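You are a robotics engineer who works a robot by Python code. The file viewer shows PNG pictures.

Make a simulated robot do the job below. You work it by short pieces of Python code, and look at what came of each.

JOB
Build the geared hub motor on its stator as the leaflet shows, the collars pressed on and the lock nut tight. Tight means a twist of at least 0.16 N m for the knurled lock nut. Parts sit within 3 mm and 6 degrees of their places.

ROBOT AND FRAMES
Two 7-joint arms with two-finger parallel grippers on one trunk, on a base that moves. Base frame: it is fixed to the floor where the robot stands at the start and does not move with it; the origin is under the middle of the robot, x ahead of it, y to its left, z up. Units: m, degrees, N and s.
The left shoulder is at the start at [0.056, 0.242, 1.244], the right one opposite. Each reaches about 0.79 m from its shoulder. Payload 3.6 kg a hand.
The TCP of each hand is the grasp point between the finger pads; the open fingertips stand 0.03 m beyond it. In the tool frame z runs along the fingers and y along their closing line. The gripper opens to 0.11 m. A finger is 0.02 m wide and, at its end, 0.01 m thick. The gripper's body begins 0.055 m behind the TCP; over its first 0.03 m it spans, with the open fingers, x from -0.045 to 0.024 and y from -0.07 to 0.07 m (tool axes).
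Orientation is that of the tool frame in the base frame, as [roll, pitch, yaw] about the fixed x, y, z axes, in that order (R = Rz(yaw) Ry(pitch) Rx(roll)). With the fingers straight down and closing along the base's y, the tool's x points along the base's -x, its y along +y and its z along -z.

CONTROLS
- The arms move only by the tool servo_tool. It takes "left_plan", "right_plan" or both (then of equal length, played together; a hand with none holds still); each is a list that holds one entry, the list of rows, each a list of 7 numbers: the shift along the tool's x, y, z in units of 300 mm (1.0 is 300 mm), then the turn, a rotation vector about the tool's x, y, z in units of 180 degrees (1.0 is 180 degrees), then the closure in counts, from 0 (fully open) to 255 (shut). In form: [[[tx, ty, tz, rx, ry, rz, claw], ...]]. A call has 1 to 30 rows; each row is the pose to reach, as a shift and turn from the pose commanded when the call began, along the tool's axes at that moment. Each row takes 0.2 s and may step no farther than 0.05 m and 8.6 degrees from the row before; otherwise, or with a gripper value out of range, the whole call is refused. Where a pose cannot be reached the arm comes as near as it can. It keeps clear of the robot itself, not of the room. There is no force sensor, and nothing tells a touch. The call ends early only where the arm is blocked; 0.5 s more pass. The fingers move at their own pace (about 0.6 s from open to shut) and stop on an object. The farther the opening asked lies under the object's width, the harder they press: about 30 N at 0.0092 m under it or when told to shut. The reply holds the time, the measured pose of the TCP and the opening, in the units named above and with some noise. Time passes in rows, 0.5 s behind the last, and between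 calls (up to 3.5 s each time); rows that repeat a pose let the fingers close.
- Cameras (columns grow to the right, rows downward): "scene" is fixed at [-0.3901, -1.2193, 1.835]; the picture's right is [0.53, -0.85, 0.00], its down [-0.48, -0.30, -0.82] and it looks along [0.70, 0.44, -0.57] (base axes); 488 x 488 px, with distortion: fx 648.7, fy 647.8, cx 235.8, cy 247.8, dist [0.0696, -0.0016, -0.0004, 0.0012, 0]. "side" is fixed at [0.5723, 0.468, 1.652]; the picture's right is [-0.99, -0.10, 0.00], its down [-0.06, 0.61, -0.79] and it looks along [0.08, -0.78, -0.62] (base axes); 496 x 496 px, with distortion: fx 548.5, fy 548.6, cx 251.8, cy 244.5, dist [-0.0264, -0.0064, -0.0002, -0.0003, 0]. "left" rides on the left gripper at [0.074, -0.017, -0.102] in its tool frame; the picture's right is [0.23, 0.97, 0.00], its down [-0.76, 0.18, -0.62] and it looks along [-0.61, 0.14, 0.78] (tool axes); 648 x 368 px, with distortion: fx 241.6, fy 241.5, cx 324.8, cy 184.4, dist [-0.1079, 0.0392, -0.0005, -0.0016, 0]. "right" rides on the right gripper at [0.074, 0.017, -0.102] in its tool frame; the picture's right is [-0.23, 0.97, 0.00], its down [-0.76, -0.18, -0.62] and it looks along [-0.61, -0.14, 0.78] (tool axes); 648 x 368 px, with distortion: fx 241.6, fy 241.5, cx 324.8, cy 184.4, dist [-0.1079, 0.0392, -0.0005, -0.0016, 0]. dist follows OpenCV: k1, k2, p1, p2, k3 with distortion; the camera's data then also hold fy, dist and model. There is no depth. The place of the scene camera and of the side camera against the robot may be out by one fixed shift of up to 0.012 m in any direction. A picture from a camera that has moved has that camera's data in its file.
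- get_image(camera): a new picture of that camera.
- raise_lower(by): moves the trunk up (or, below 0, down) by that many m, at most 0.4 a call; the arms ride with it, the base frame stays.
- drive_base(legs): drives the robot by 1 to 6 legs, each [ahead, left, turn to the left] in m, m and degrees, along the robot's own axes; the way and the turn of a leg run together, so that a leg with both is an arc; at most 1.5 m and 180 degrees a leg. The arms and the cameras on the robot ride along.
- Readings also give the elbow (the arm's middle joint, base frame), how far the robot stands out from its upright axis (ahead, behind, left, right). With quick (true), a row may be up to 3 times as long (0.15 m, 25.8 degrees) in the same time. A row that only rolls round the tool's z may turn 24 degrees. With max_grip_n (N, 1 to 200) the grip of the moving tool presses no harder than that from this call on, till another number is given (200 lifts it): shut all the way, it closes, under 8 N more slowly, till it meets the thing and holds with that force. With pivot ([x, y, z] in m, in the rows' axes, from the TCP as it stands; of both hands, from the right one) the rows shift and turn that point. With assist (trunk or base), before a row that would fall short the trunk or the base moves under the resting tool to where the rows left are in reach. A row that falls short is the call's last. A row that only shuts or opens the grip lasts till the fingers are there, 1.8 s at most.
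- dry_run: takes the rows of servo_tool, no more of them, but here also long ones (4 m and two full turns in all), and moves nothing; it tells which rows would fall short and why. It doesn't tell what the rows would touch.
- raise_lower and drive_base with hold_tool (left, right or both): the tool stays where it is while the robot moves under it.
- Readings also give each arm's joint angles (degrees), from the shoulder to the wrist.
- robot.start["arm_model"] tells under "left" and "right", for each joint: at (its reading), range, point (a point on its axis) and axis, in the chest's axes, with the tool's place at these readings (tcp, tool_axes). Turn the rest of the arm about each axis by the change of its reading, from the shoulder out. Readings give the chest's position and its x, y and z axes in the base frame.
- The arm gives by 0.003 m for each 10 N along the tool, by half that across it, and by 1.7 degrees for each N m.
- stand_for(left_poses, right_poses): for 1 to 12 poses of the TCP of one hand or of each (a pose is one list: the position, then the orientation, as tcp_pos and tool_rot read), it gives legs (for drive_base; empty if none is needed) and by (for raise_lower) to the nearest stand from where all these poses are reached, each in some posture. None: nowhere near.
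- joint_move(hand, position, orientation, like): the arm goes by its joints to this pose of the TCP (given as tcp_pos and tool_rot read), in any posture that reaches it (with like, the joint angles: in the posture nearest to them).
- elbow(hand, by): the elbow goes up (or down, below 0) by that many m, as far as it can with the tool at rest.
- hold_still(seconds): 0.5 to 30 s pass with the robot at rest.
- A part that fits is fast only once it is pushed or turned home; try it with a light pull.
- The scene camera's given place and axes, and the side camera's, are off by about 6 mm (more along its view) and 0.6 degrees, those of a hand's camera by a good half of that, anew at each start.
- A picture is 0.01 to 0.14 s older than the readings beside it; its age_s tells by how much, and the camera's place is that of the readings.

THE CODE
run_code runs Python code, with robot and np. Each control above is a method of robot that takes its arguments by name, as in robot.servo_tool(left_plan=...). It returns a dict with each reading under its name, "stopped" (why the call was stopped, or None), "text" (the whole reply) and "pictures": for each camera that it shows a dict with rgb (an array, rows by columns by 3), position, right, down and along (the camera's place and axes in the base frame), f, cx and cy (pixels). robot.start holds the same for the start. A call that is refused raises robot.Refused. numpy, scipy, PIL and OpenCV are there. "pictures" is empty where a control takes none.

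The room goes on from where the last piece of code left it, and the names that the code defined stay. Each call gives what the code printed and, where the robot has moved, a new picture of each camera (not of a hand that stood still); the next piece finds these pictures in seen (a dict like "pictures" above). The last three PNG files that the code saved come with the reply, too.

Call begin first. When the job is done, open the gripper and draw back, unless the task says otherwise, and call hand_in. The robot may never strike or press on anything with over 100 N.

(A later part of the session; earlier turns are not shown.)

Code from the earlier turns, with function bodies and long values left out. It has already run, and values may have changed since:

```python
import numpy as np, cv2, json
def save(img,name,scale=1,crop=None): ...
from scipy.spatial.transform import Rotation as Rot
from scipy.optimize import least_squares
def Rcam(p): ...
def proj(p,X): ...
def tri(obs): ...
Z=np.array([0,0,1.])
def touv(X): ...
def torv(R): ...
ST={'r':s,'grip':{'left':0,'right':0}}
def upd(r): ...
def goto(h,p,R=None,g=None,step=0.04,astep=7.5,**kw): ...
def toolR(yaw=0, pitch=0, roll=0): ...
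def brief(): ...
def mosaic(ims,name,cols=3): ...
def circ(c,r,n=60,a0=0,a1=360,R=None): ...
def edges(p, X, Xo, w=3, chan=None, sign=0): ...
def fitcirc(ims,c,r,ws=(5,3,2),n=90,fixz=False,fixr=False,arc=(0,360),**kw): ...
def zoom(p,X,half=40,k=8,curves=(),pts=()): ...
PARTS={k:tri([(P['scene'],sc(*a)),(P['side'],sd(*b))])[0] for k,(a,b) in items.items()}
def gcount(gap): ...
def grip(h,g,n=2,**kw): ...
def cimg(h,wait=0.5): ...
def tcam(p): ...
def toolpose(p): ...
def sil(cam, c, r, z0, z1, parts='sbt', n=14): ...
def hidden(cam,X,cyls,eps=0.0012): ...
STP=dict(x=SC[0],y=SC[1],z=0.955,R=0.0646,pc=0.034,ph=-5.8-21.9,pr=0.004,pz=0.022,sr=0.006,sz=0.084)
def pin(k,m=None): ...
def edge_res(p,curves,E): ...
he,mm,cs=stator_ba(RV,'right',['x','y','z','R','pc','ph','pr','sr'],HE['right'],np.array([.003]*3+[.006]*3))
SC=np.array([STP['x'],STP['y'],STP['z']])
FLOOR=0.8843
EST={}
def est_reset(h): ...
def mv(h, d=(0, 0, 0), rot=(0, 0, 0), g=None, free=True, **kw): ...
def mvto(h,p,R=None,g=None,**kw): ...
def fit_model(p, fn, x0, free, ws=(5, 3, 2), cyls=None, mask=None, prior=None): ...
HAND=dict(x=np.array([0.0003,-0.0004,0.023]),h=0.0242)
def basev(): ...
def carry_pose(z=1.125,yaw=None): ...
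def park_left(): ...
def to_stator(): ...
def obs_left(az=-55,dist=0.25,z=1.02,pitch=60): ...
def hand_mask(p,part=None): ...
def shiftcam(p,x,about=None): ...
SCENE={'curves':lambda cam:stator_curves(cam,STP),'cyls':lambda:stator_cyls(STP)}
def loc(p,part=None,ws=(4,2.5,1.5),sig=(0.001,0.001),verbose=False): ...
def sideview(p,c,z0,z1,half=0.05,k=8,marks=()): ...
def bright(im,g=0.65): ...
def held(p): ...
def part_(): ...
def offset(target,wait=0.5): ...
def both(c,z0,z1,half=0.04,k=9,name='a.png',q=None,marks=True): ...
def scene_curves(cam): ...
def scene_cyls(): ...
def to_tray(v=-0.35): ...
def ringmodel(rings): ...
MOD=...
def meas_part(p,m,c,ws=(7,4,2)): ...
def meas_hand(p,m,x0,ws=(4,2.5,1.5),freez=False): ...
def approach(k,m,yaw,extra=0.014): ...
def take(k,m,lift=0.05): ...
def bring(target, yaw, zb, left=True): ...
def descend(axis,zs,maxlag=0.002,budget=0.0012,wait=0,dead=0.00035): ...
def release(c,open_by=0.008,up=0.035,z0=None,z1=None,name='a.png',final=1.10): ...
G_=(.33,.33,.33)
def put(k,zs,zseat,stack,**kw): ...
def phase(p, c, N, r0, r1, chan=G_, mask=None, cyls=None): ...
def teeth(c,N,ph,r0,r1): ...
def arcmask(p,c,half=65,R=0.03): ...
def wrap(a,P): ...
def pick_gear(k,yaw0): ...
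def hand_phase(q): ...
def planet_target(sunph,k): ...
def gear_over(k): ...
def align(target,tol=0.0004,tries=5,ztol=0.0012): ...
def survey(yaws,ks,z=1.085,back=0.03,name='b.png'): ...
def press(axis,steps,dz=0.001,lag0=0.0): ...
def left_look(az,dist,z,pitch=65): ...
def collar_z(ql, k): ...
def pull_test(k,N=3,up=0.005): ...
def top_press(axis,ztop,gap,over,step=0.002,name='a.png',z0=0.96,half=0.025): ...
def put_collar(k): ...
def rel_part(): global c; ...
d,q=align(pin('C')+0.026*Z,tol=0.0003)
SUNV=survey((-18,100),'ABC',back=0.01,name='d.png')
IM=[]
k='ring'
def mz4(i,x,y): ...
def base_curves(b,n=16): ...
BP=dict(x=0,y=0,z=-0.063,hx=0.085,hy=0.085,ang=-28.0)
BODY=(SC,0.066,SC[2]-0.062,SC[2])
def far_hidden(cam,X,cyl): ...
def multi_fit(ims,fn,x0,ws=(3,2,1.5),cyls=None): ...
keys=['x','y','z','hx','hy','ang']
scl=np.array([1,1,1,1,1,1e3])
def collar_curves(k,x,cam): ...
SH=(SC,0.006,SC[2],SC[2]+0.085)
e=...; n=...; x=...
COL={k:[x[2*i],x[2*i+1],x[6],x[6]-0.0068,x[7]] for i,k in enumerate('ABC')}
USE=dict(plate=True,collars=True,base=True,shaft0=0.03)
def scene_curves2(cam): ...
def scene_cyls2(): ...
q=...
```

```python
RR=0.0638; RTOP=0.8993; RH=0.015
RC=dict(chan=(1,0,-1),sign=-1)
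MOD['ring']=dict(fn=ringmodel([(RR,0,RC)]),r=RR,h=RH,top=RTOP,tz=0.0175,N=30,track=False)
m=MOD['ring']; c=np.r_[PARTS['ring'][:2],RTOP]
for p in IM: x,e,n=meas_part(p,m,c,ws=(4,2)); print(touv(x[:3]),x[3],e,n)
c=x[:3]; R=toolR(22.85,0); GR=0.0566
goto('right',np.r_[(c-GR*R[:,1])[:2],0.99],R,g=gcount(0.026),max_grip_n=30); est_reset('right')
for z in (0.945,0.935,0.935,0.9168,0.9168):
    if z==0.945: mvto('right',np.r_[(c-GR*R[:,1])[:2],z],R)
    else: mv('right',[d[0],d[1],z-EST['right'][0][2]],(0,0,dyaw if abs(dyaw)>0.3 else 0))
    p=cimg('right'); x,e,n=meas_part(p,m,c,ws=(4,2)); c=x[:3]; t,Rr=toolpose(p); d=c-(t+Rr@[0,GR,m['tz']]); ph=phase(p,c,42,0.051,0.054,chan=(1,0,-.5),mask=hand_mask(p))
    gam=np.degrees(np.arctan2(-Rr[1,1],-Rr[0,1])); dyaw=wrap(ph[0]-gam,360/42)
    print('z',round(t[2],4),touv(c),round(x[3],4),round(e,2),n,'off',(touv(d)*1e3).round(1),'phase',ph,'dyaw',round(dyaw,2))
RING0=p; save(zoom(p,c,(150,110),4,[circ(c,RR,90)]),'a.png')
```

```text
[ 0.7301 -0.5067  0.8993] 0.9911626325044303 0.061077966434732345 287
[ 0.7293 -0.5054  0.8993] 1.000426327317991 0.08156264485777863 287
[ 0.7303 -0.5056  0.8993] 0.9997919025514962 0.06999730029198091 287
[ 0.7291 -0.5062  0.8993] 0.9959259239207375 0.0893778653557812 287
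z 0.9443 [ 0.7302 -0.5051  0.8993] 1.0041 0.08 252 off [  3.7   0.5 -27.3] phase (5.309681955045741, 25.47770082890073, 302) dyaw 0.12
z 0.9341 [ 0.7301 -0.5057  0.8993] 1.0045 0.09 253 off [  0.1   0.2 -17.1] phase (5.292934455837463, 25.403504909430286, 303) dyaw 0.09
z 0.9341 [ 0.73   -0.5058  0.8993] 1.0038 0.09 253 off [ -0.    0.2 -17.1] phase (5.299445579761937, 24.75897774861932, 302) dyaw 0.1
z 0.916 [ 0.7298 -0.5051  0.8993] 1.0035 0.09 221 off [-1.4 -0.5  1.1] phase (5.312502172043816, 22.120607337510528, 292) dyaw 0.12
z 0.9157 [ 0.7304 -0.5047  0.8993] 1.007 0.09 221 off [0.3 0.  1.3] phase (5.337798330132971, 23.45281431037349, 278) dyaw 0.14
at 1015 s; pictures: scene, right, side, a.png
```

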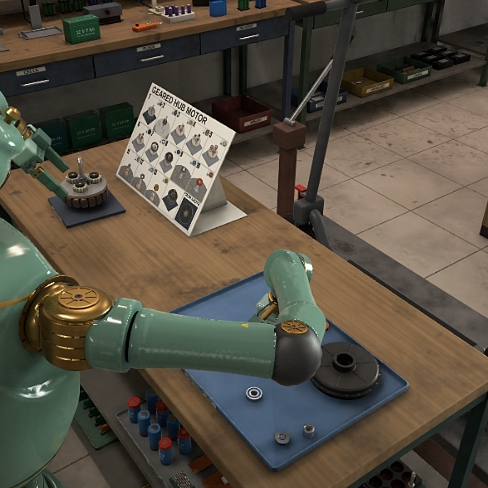

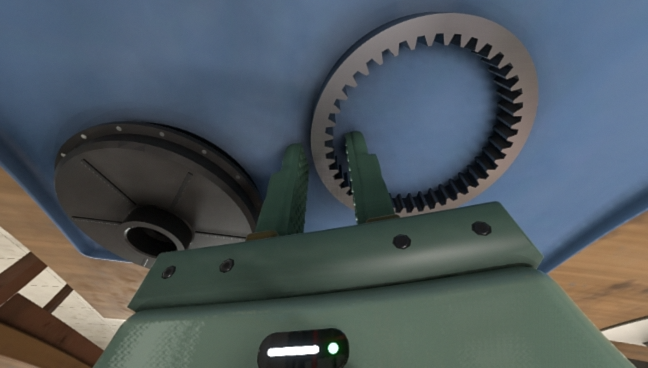

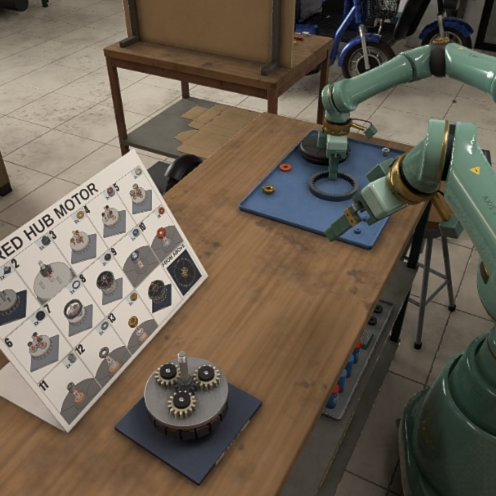

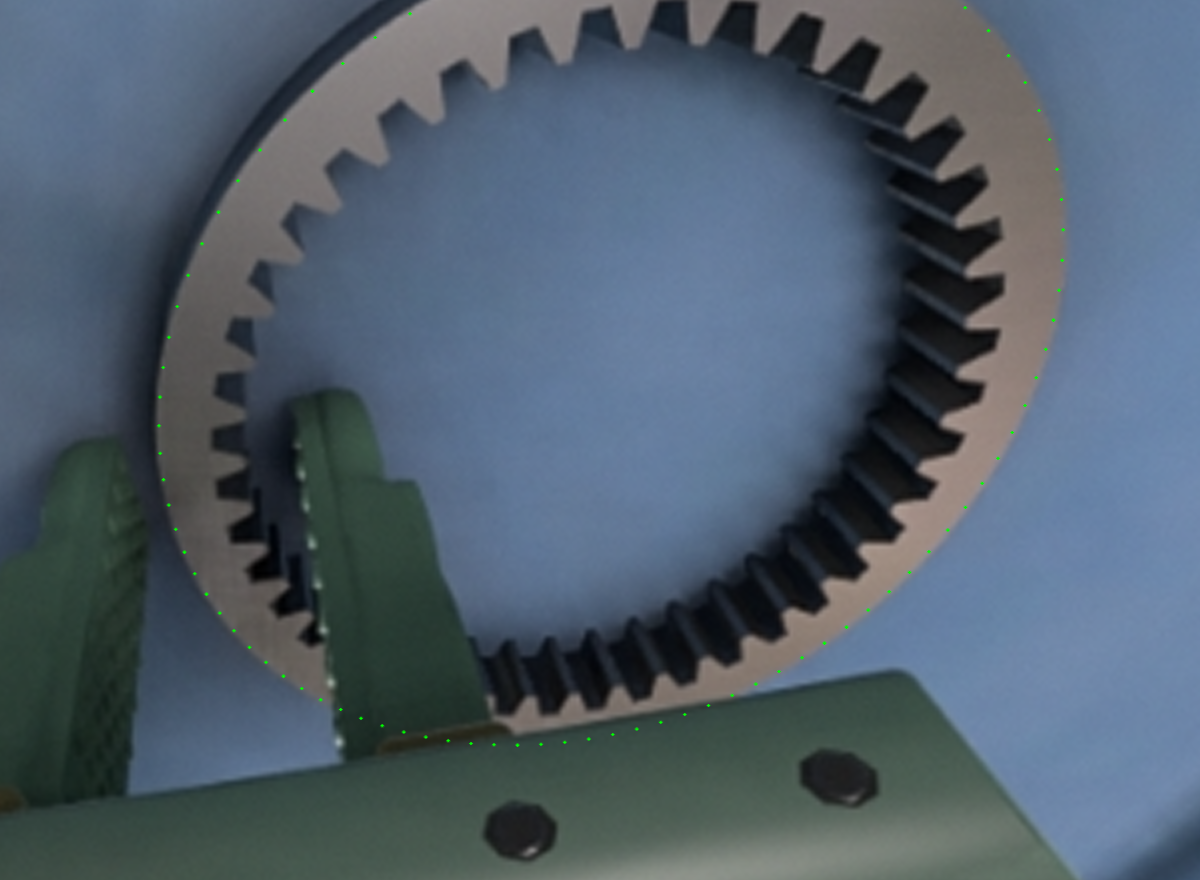

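```python
def ring_fn(opt,RR_):
    def fn(x,cam):
        Rt=Rot.from_rotvec([x[3],x[4],0]).as_matrix(); return [('r',circ(x[:3],RR_,200,R=Rt),circ(x[:3],RR_+.0005,200,R=Rt),opt)]
    return fn
def meas_ring(p,x0,ws=(6,3,2),opt=RC):
    q=tcam(p); x,e,n=fit_model(q,ring_fn(opt,0.0640),x0,[1]*5,ws=ws,mask=hand_mask(p))
    Rt=Rot.from_rotvec([x[3],x[4],0]).as_matrix(); q2=dict(q); q2['position']=Rt.T@(q['position']-x[:3]); q2['right'],q2['down'],q2['along']=(Rt.T@Rcam(q)).T
    ph=phase(q2,np.zeros(3),42,0.051,0.054,chan=(1,0,-.5),mask=hand_mask(p))
    print('  ring in hand',(x[:3]*1e3).round(2),'tilt',np.degrees(x[3:]).round(2),round(e,2),n,'phase',np.round(ph,2),'gap',ST['r']['right_finger_gap']); return x,ph[0]
xr,ph=meas_ring(RING0,[0,GR,0.0165,0,0])
grip('right',255,2,max_grip_n=8); upd(robot.hold_still(seconds=1.0)); grip('right',255,2,max_grip_n=200); upd(robot.hold_still(seconds=1.0))
xr,ph=meas_ring(cimg('right',0),xr)
for dz in (0.003,0.005,0.012):
    mv('right',(0,0,dz),step=0.003); p=cimg('right'); xr,ph=meas_ring(p,xr,ws=(9,5,2))
upd(robot.hold_still(seconds=3)); p=cimg('right'); xr,ph=meas_ring(p,xr)
q=tcam(p); save(zoom(q,xr[:3],(150,130),4,[ring_fn(RC,0.064)(xr,None)[0][1][::2]]),'a.png')
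```

```text
ring in hand [-0.03 56.33 15.84] tilt [-0.28 -0.05] 0.08 153 phase [  4.16  25.43 277.  ] gap 0.0261
  ring in hand [-0.47 56.96 16.1 ] tilt [-0.07 -0.37] 0.07 124 phase [  4.14  26.01 234.  ] gap 0.0126
  ring in hand [-0.56 57.01 16.54] tilt [ 0.27 -0.35] 0.06 124 phase [  4.22  23.24 236.  ] gap 0.0126
  ring in hand [-0.56 57.   16.6 ] tilt [ 0.24 -0.39] 0.07 125 phase [  4.23  26.39 237.  ] gap 0.0126
  ring in hand [-0.57 57.01 16.69] tilt [ 0.23 -0.38] 0.07 125 phase [  4.26  24.38 238.  ] gap 0.0126
  ring in hand [-0.56 56.97 16.64] tilt [ 0.3  -0.37] 0.07 125 phase [  4.26  24.9  238.  ] gap 0.0126
at 1027 s; pictures: scene, right, side, a.png
```

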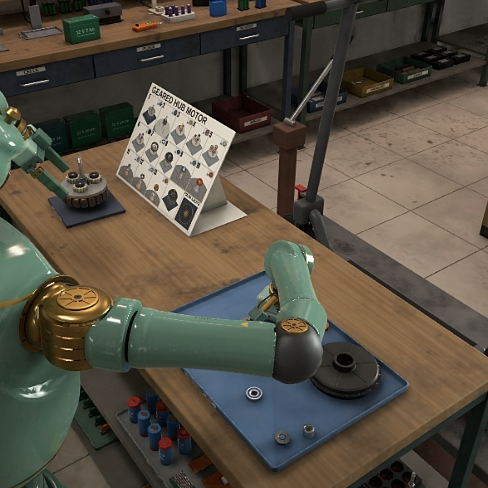

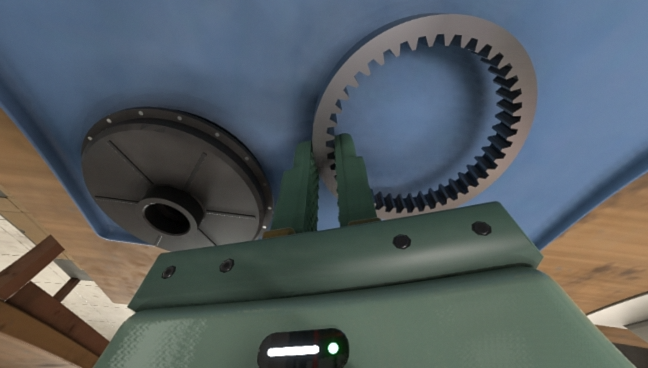

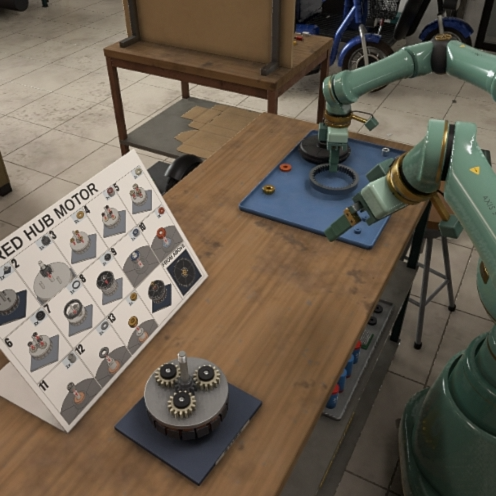

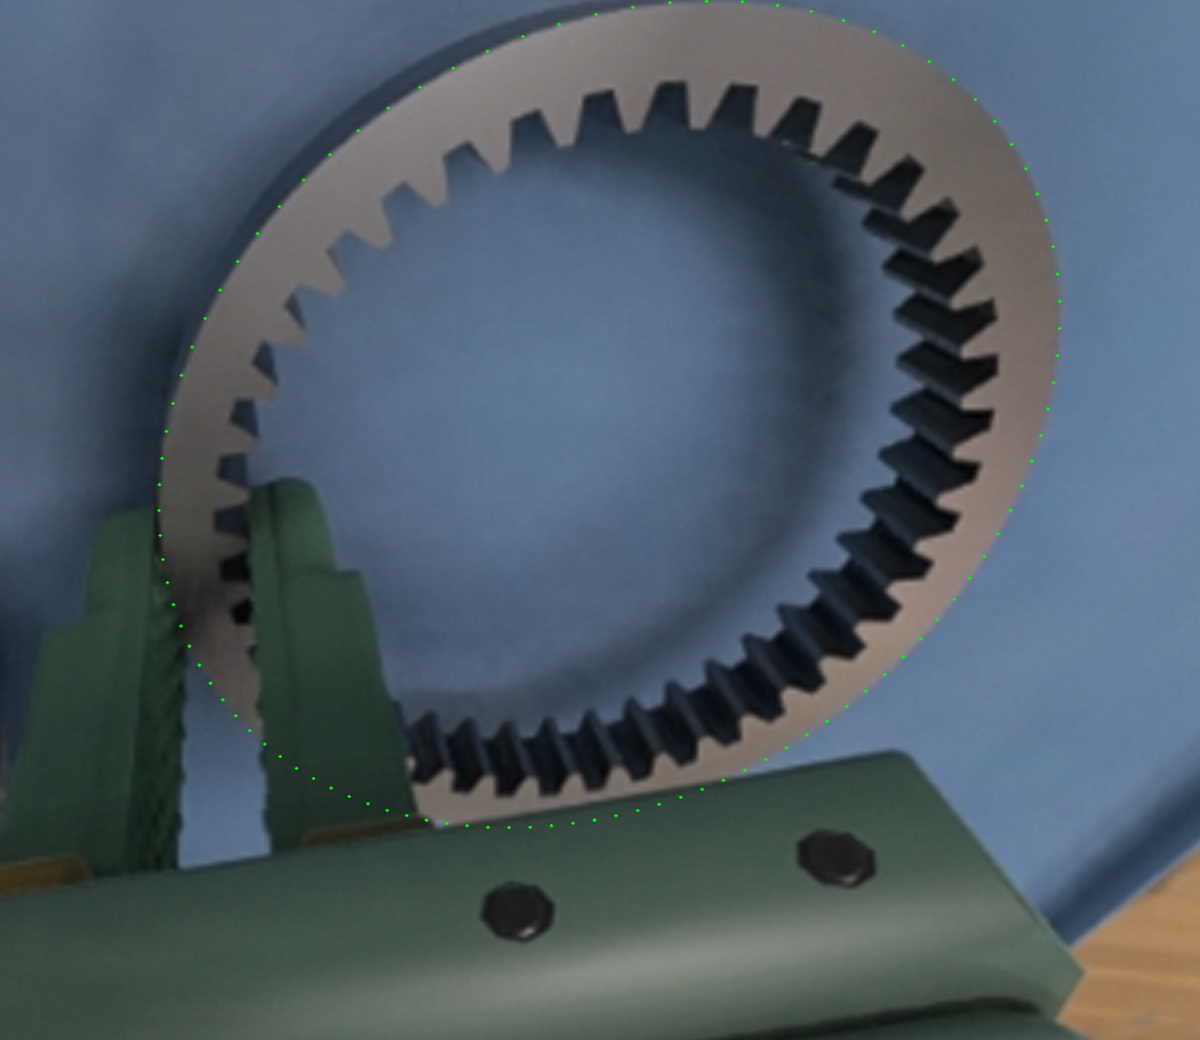

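```python
_hm=hand_mask
def hand_mask(p,part=None):
    if part is not None and HAND.get('annulus') and p['hand']=='right':
        m=_hm(p); q=tcam(p); c,r_,h=part; a=np.radians(np.arange(0,361,6))
        for a0,a1 in zip(a[:-1],a[1:]):
            X=[np.array(c)+[rr*np.cos(t),rr*np.sin(t),z] for rr in(0.048,r_+0.002) for t in(a0,a1) for z in(-0.0005,h+0.0005)]
            cv2.fillConvexPoly(m,cv2.convexHull(proj(q,X).round().astype(np.int32)),0)
        return m
    return _hm(p,part)
HAND.update(x=xr[:3].copy(),h=RH,r=0.064,m=MOD['ring'],annulus=True); XR=xr.copy(); PHT=ph
USE['plate']=False
carry_pose(); to_stator()
R=toolR(22.85-1.75,0); lever=R@(HAND['x']+[0,0,HAND['h']])
mvto('right',np.r_[(SC-lever)[:2],1.125],R); obs_left(-55,0.27,1.02,60)
mvto('right',SC+0.09*Z-lever,R); d,q=offset(SC); print(touv(d)*1e3,q['fit'])
mvto('right',SC+0.035*Z-lever,R)
def ring_state(q):
    t,R=toolpose(q); Rr=R@Rot.from_rotvec([XR[3],XR[4],0]).as_matrix(); top=t+R@XR[:3]; nrm=Rr[:,2]
    e=Rr@[np.cos(np.radians(PHT)),np.sin(np.radians(PHT)),0]; ph=np.degrees(np.arctan2(e[1],e[0]))%(360/42)
    ph2=phase(q,top,42,0.051,0.054,chan=G_,mask=_hm(q))
    return top+nrm*RH,np.degrees(np.cross(nrm,-Z)),ph,ph2
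d,q=offset(SC); print(touv(d)*1e3,q['fit'],ring_state(q))
x_,ph_=meas_ring(q,XR,ws=(3,2),opt={})
save(zoom(q,SC+0.03*Z,(160,130),4,[q['pts'],circ(ring_state(q)[0]+RH*Z,0.064,90)]),'a.png'); brief()
```

```text
base uv [0.194  0.3273 0.    ] -2.0
[ -0.5306  -0.9647 -91.6197] (0.1, 117)
[ -0.3391  -0.4207 -36.069 ] (0.11, 127) (array([ 0.7273, -0.0343,  0.99  ]), array([ 0.1946,  0.2243, -0.    ]), np.float64(3.590792084290534), (3.7168396732200493, 35.43479187275981, 242))
  ring in hand [-0.68 57.07 16.9 ] tilt [ 0.64 -0.43] 0.06 118 phase [  4.34  18.92 238.  ] gap 0.0126
left uvz [0.6049 0.3603 1.0343] rot [-179.8, 59.9, 103.4] gap 0.1102 [76.9, 22.3, -81.7, 120.3, 61.3, -51.5, 42.7] elb [0.4057 0.7645 1.0879]
right uvz [0.7082 0.1853 1.0217] rot [179.9, -0.2, 179.3] gap 0.0126 [104.2, 65.4, -93.8, 115.5, 128.9, -110.2, 85.0] elb [ 0.5835 -0.0748  1.2071]
base [0.194 0.327 0.   ] -2.0 chest [0.2413 0.3451 1.1962] t 1040.0
at 1040 s; pictures: scene, right, left, side, a.png
```

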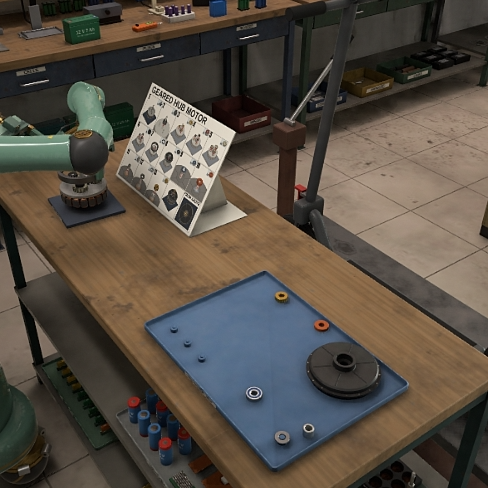

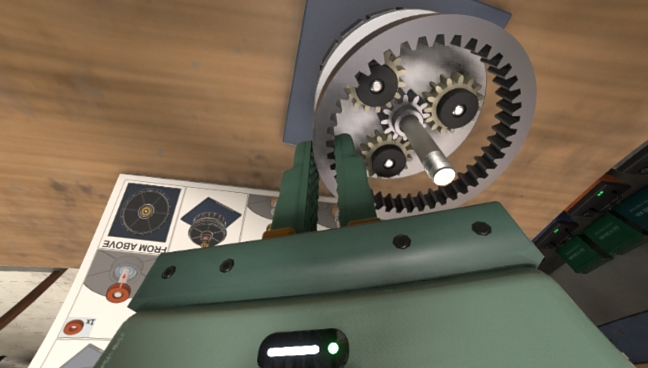

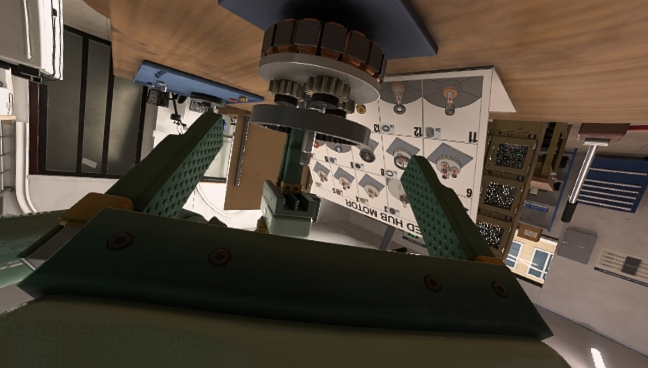

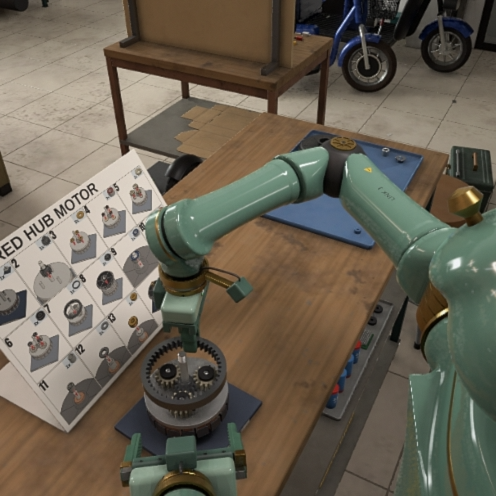

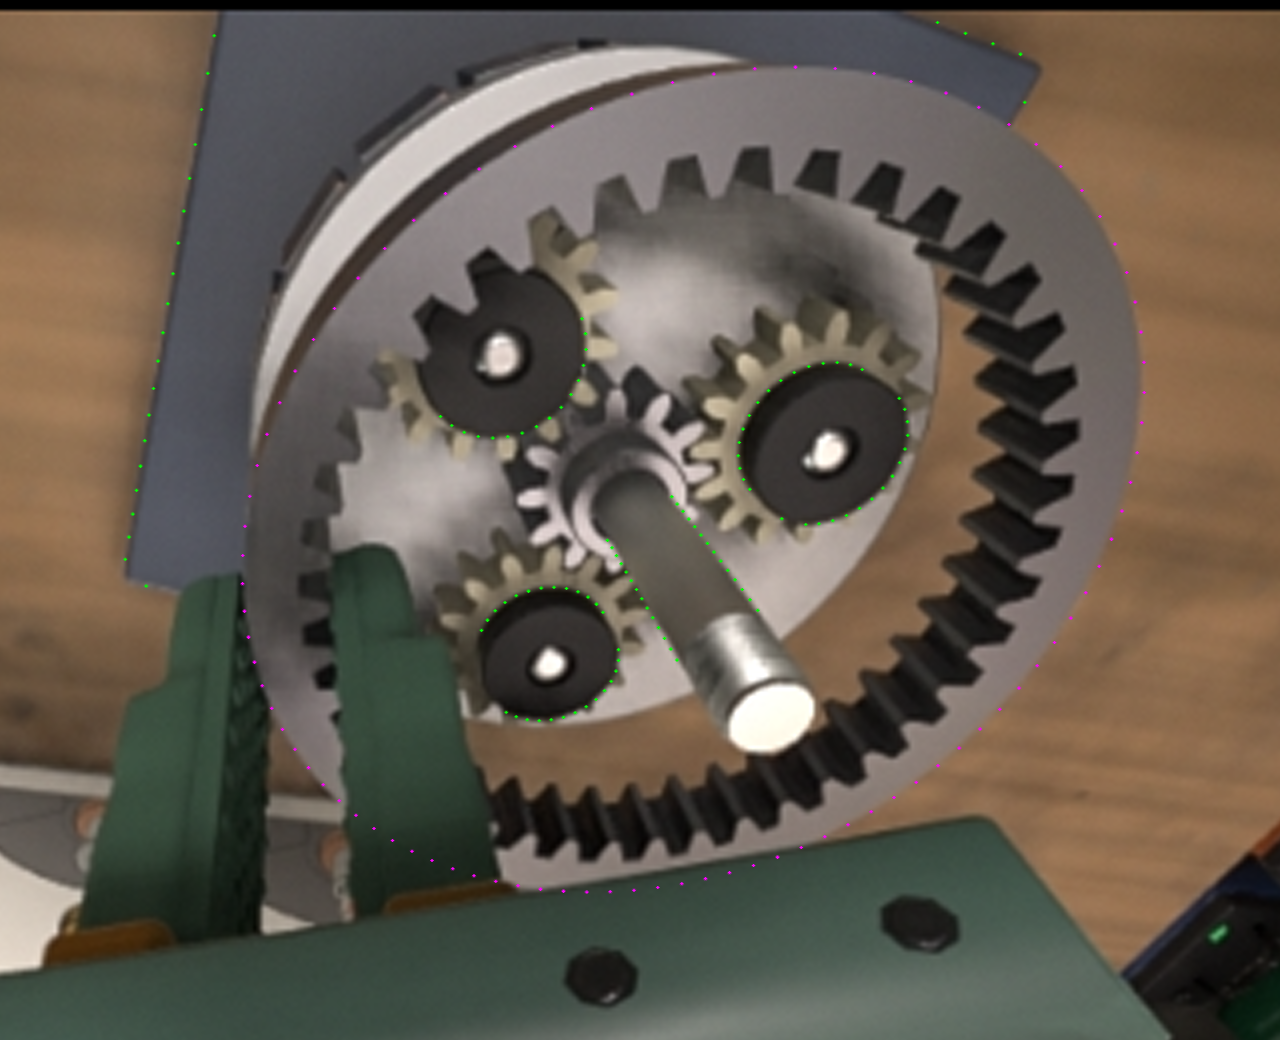

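```python
HAND['x']=(xr[:3]+x_[:3])/2; XR=(xr+x_)/2
d,q=align(SC+0.018*Z,tol=0.0004); print(ring_state(q)[1:])
for z in (0.016,0.0145,0.013,0.011,0.008,0.005):
    lag,q=descend(SC,[z],budget=0.0005); x_,ph_=meas_ring(q,XR,ws=(4,2),opt={})
    if lag>0.002 or abs(x_[2]-XR[2])>0.0012: break
ql=loc(cimg('left',0),None,sig=(0.003,0.003))
save(zoom(q,SC+0.015*Z,(150,120),4),'a.png'); save(bright(sideview(ql,SC,0.93,1.06,0.08,6)),'b.png')
```

```text
off uvz mm [ -0.37  -0.5  -17.99] tilt [-0.05 -0.17] (0.11, 127)
  off uvz mm [0.77 0.41 0.12] tilt [-0.07 -0.22] (0.1, 116)
  off uvz mm [0.81 0.41 0.08] tilt [-0.07 -0.21] (0.1, 117)
  off uvz mm [-0.22  0.39 -0.03] tilt [-0.07 -0.19] (0.13, 118)
  off uvz mm [-0.23  0.39 -0.09] tilt [-0.07 -0.19] (0.12, 118)
(array([ 0.3347,  0.2442, -0.    ]), np.float64(3.581012149355068), (3.6975670333073665, 29.40758968267562, 243))
  z 16.0 seen 16.1 lag 0.1 off [ 0.45 -0.97] gap 0.0126 (0.1, 111) 
  ring in hand [-0.68 57.07 16.96] tilt [ 0.61 -0.4 ] 0.07 118 phase [  4.37  15.77 239.  ] gap 0.0126
  z 14.5 seen 14.0 lag -0.5 off [ 0.18 -0.29] gap 0.0126 (0.14, 110) 
  ring in hand [-0.69 57.07 16.98] tilt [ 0.57 -0.4 ] 0.06 115 phase [  4.41  17.89 240.  ] gap 0.0126
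  z 13.0 seen 13.1 lag 0.1 off [0.7  0.06] gap 0.0126 (0.11, 108) 
  ring in hand [-0.69 57.12 17.  ] tilt [ 0.62 -0.42] 0.07 120 phase [  4.46  18.54 240.  ] gap 0.0126
  z 11.0 seen 11.5 lag 0.5 off [-0.26  0.24] gap 0.0126 (0.1, 106) 
  ring in hand [-0.69 57.11 17.02] tilt [ 0.6  -0.41] 0.07 120 phase [  4.37  17.03 240.  ] gap 0.0126
  z 8.0 seen 7.5 lag -0.5 off [-0.22 -0.56] gap 0.0126 (0.1, 103) 
  ring in hand [-0.67 57.08 16.94] tilt [ 0.64 -0.4 ] 0.07 114 phase [  4.4   16.39 239.  ] gap 0.0126
  z 5.0 seen 4.7 lag -0.3 off [ 0.08 -0.05] gap 0.0126 (0.1, 99) 
  ring in hand [-0.68 57.12 17.01] tilt [ 0.65 -0.44] 0.06 119 phase [  4.36  14.05 239.  ] gap 0.0126
at 1049 s; pictures: scene, right, side, a.png, b.png
```

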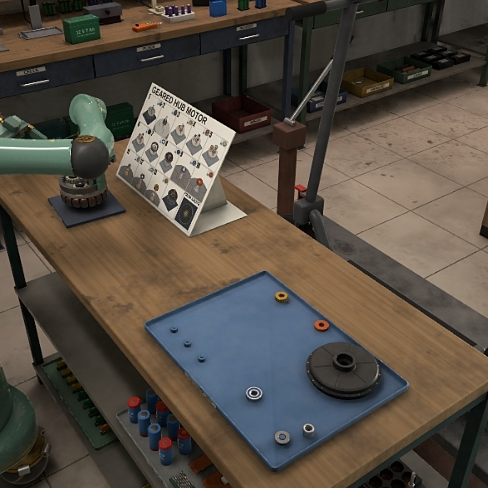

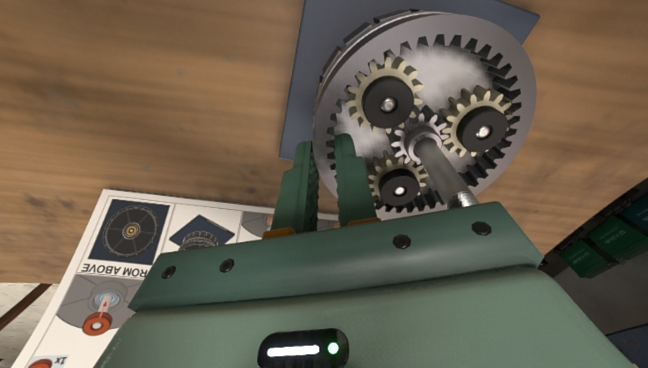

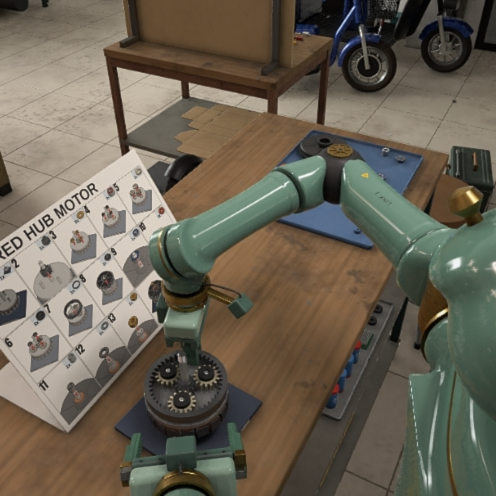

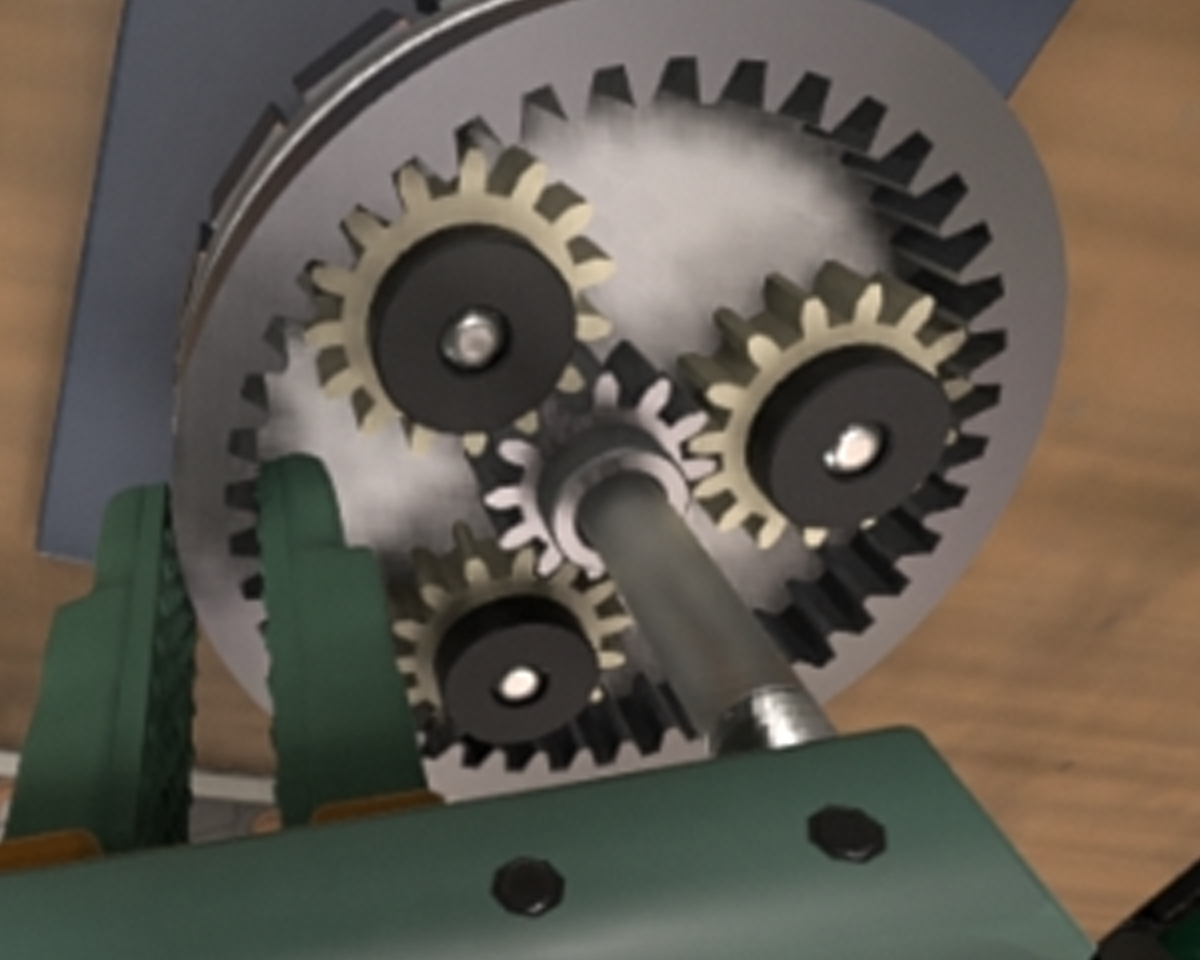

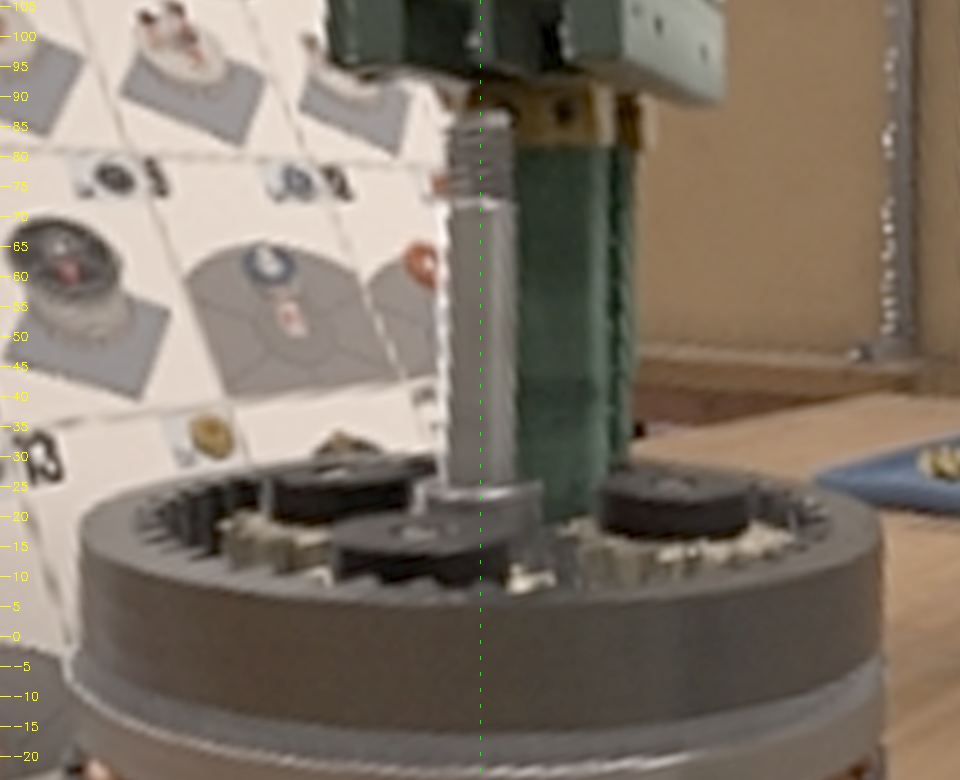

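```python
lag,q=descend(SC,[0.0028],budget=0)
grip('right',gcount(0.020),max_grip_n=30); upd(robot.hold_still(seconds=0.5))
mv('right',(0,0,0.02),step=0.005); mv('right',(0,0,1.10-EST['right'][0][2]))
HAND['annulus']=False; USE['cyls']={}
SUNV=survey((20,),'ABC',back=0.01,name='d.png'); q=SUNV[0]
x,e,n=fit_model(q,ring_fn({},0.064),np.r_[SC+0.015*Z,0,0],[1]*5,ws=(3,2),mask=hand_mask(q)); print('ring top',(x[:3]-SC)*1e3,np.degrees(x[3:]),e,n)
USE['plate']=True; ql=left_look(-55,0.27,0.985,66); USE['plate']=False
save(bright(sideview(ql,SC,0.93,1.05,0.08,6)),'b.png')
```

```text
z 2.8 seen 3.3 lag 0.5 off [-0.74  0.11] gap 0.0126 (0.12, 98) 
yaw 20 dx [-0.1 -0.2  0.5] sun 27.9 (47) want 23.2 | A 0.6 (12) | B 1.1 (12) | C 23.6 (9)
ring top [-0.2546 -0.315  13.6901] [-1.2049 -1.704 ] 0.16812149817276134 200
at 1056 s; pictures: scene, right, left, side, d.png, b.png
```

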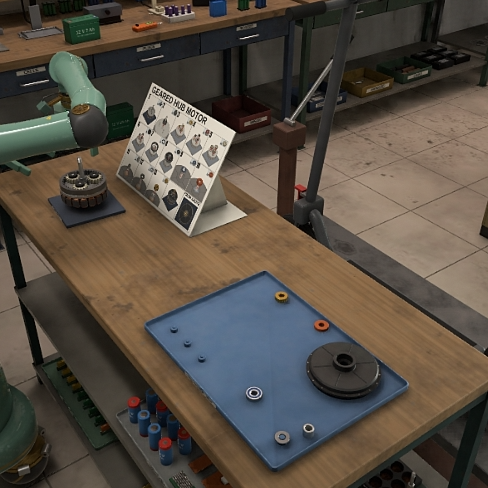

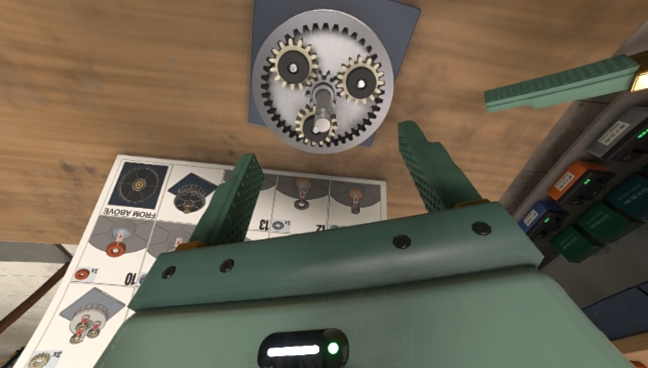

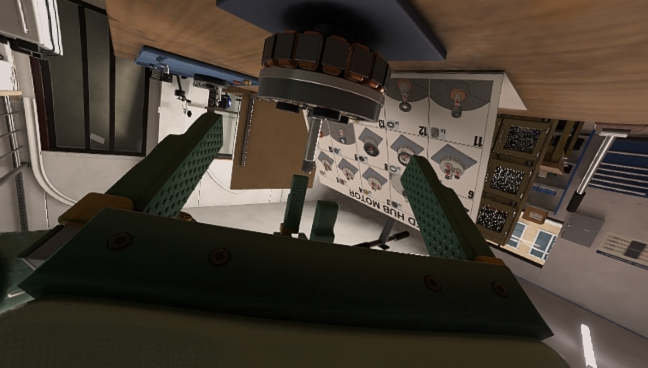

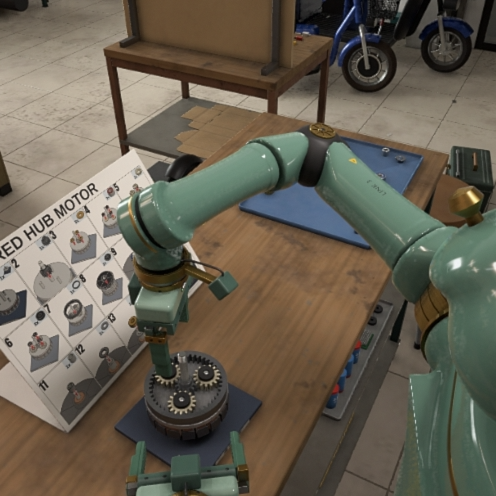

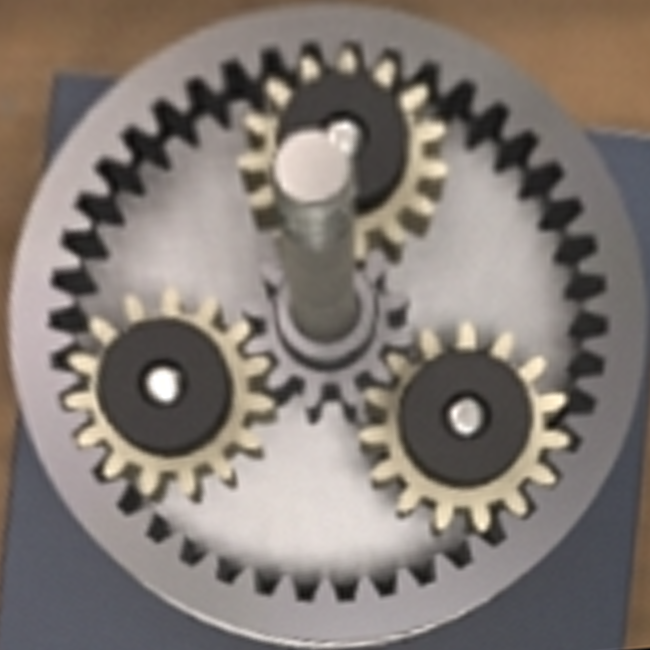

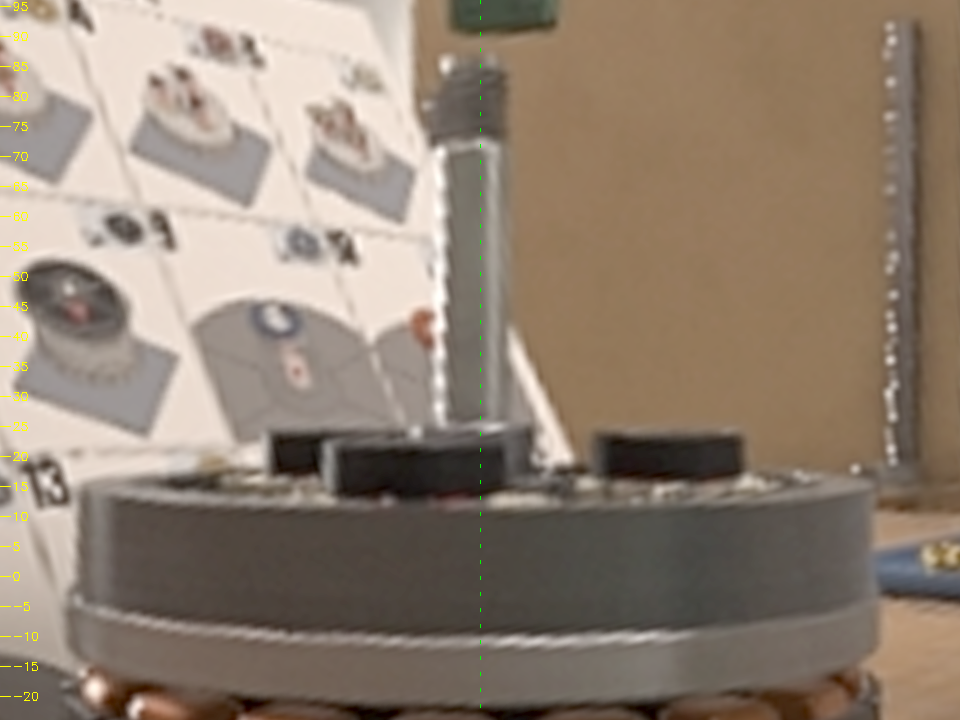

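```python
to_tray(-0.48); IM=[]; k='cover'
for yaw,pitch,z,back in ((-20,45,0.99,0.05),(0,0,1.0,0.0),(60,0,1.0,-0.01),(110,0,1.0,-0.04)):
    R=toolR(yaw,pitch); r=goto('right',np.r_[PARTS[k][:2],z]+(back+0.06*np.sin(np.radians(pitch)))*toolR(yaw,0)[:,0],R,g=0); IM.append(cimg('right'))
    print([v for kk,v in r.items() if 'reach' in kk])
c=np.r_[PARTS[k][:2],0.925]
mosaic([bright(zoom(p,c-0.015*Z,(105,95),4.5),0.45) for p in IM],'b.png',2); brief()
```

```text
base uv [ 0.1909 -0.4613  0.    ] -1.3
[]
[]
[]
[]
left uvz [ 0.5137 -0.1295  1.161 ] rot [-179.7, 35.2, 133.3] gap 0.1102 [109.8, 67.3, -76.1, 131.3, 122.4, -85.8, 47.0] elb [0.2026 0.0972 1.2292]
right uvz [ 0.8053 -0.6292  1.001 ] rot [-180.0, -0.3, -91.9] gap 0.1099 [92.8, 59.5, -82.9, 90.4, 124.3, -113.2, -21.4] elb [ 0.6004 -0.8365  1.1821]
base [ 0.1909 -0.461   0.    ] -1.3 chest [ 0.2359 -0.4439  1.1962] t 1076.3
at 1076 s; pictures: scene, right, left, side, b.png
```

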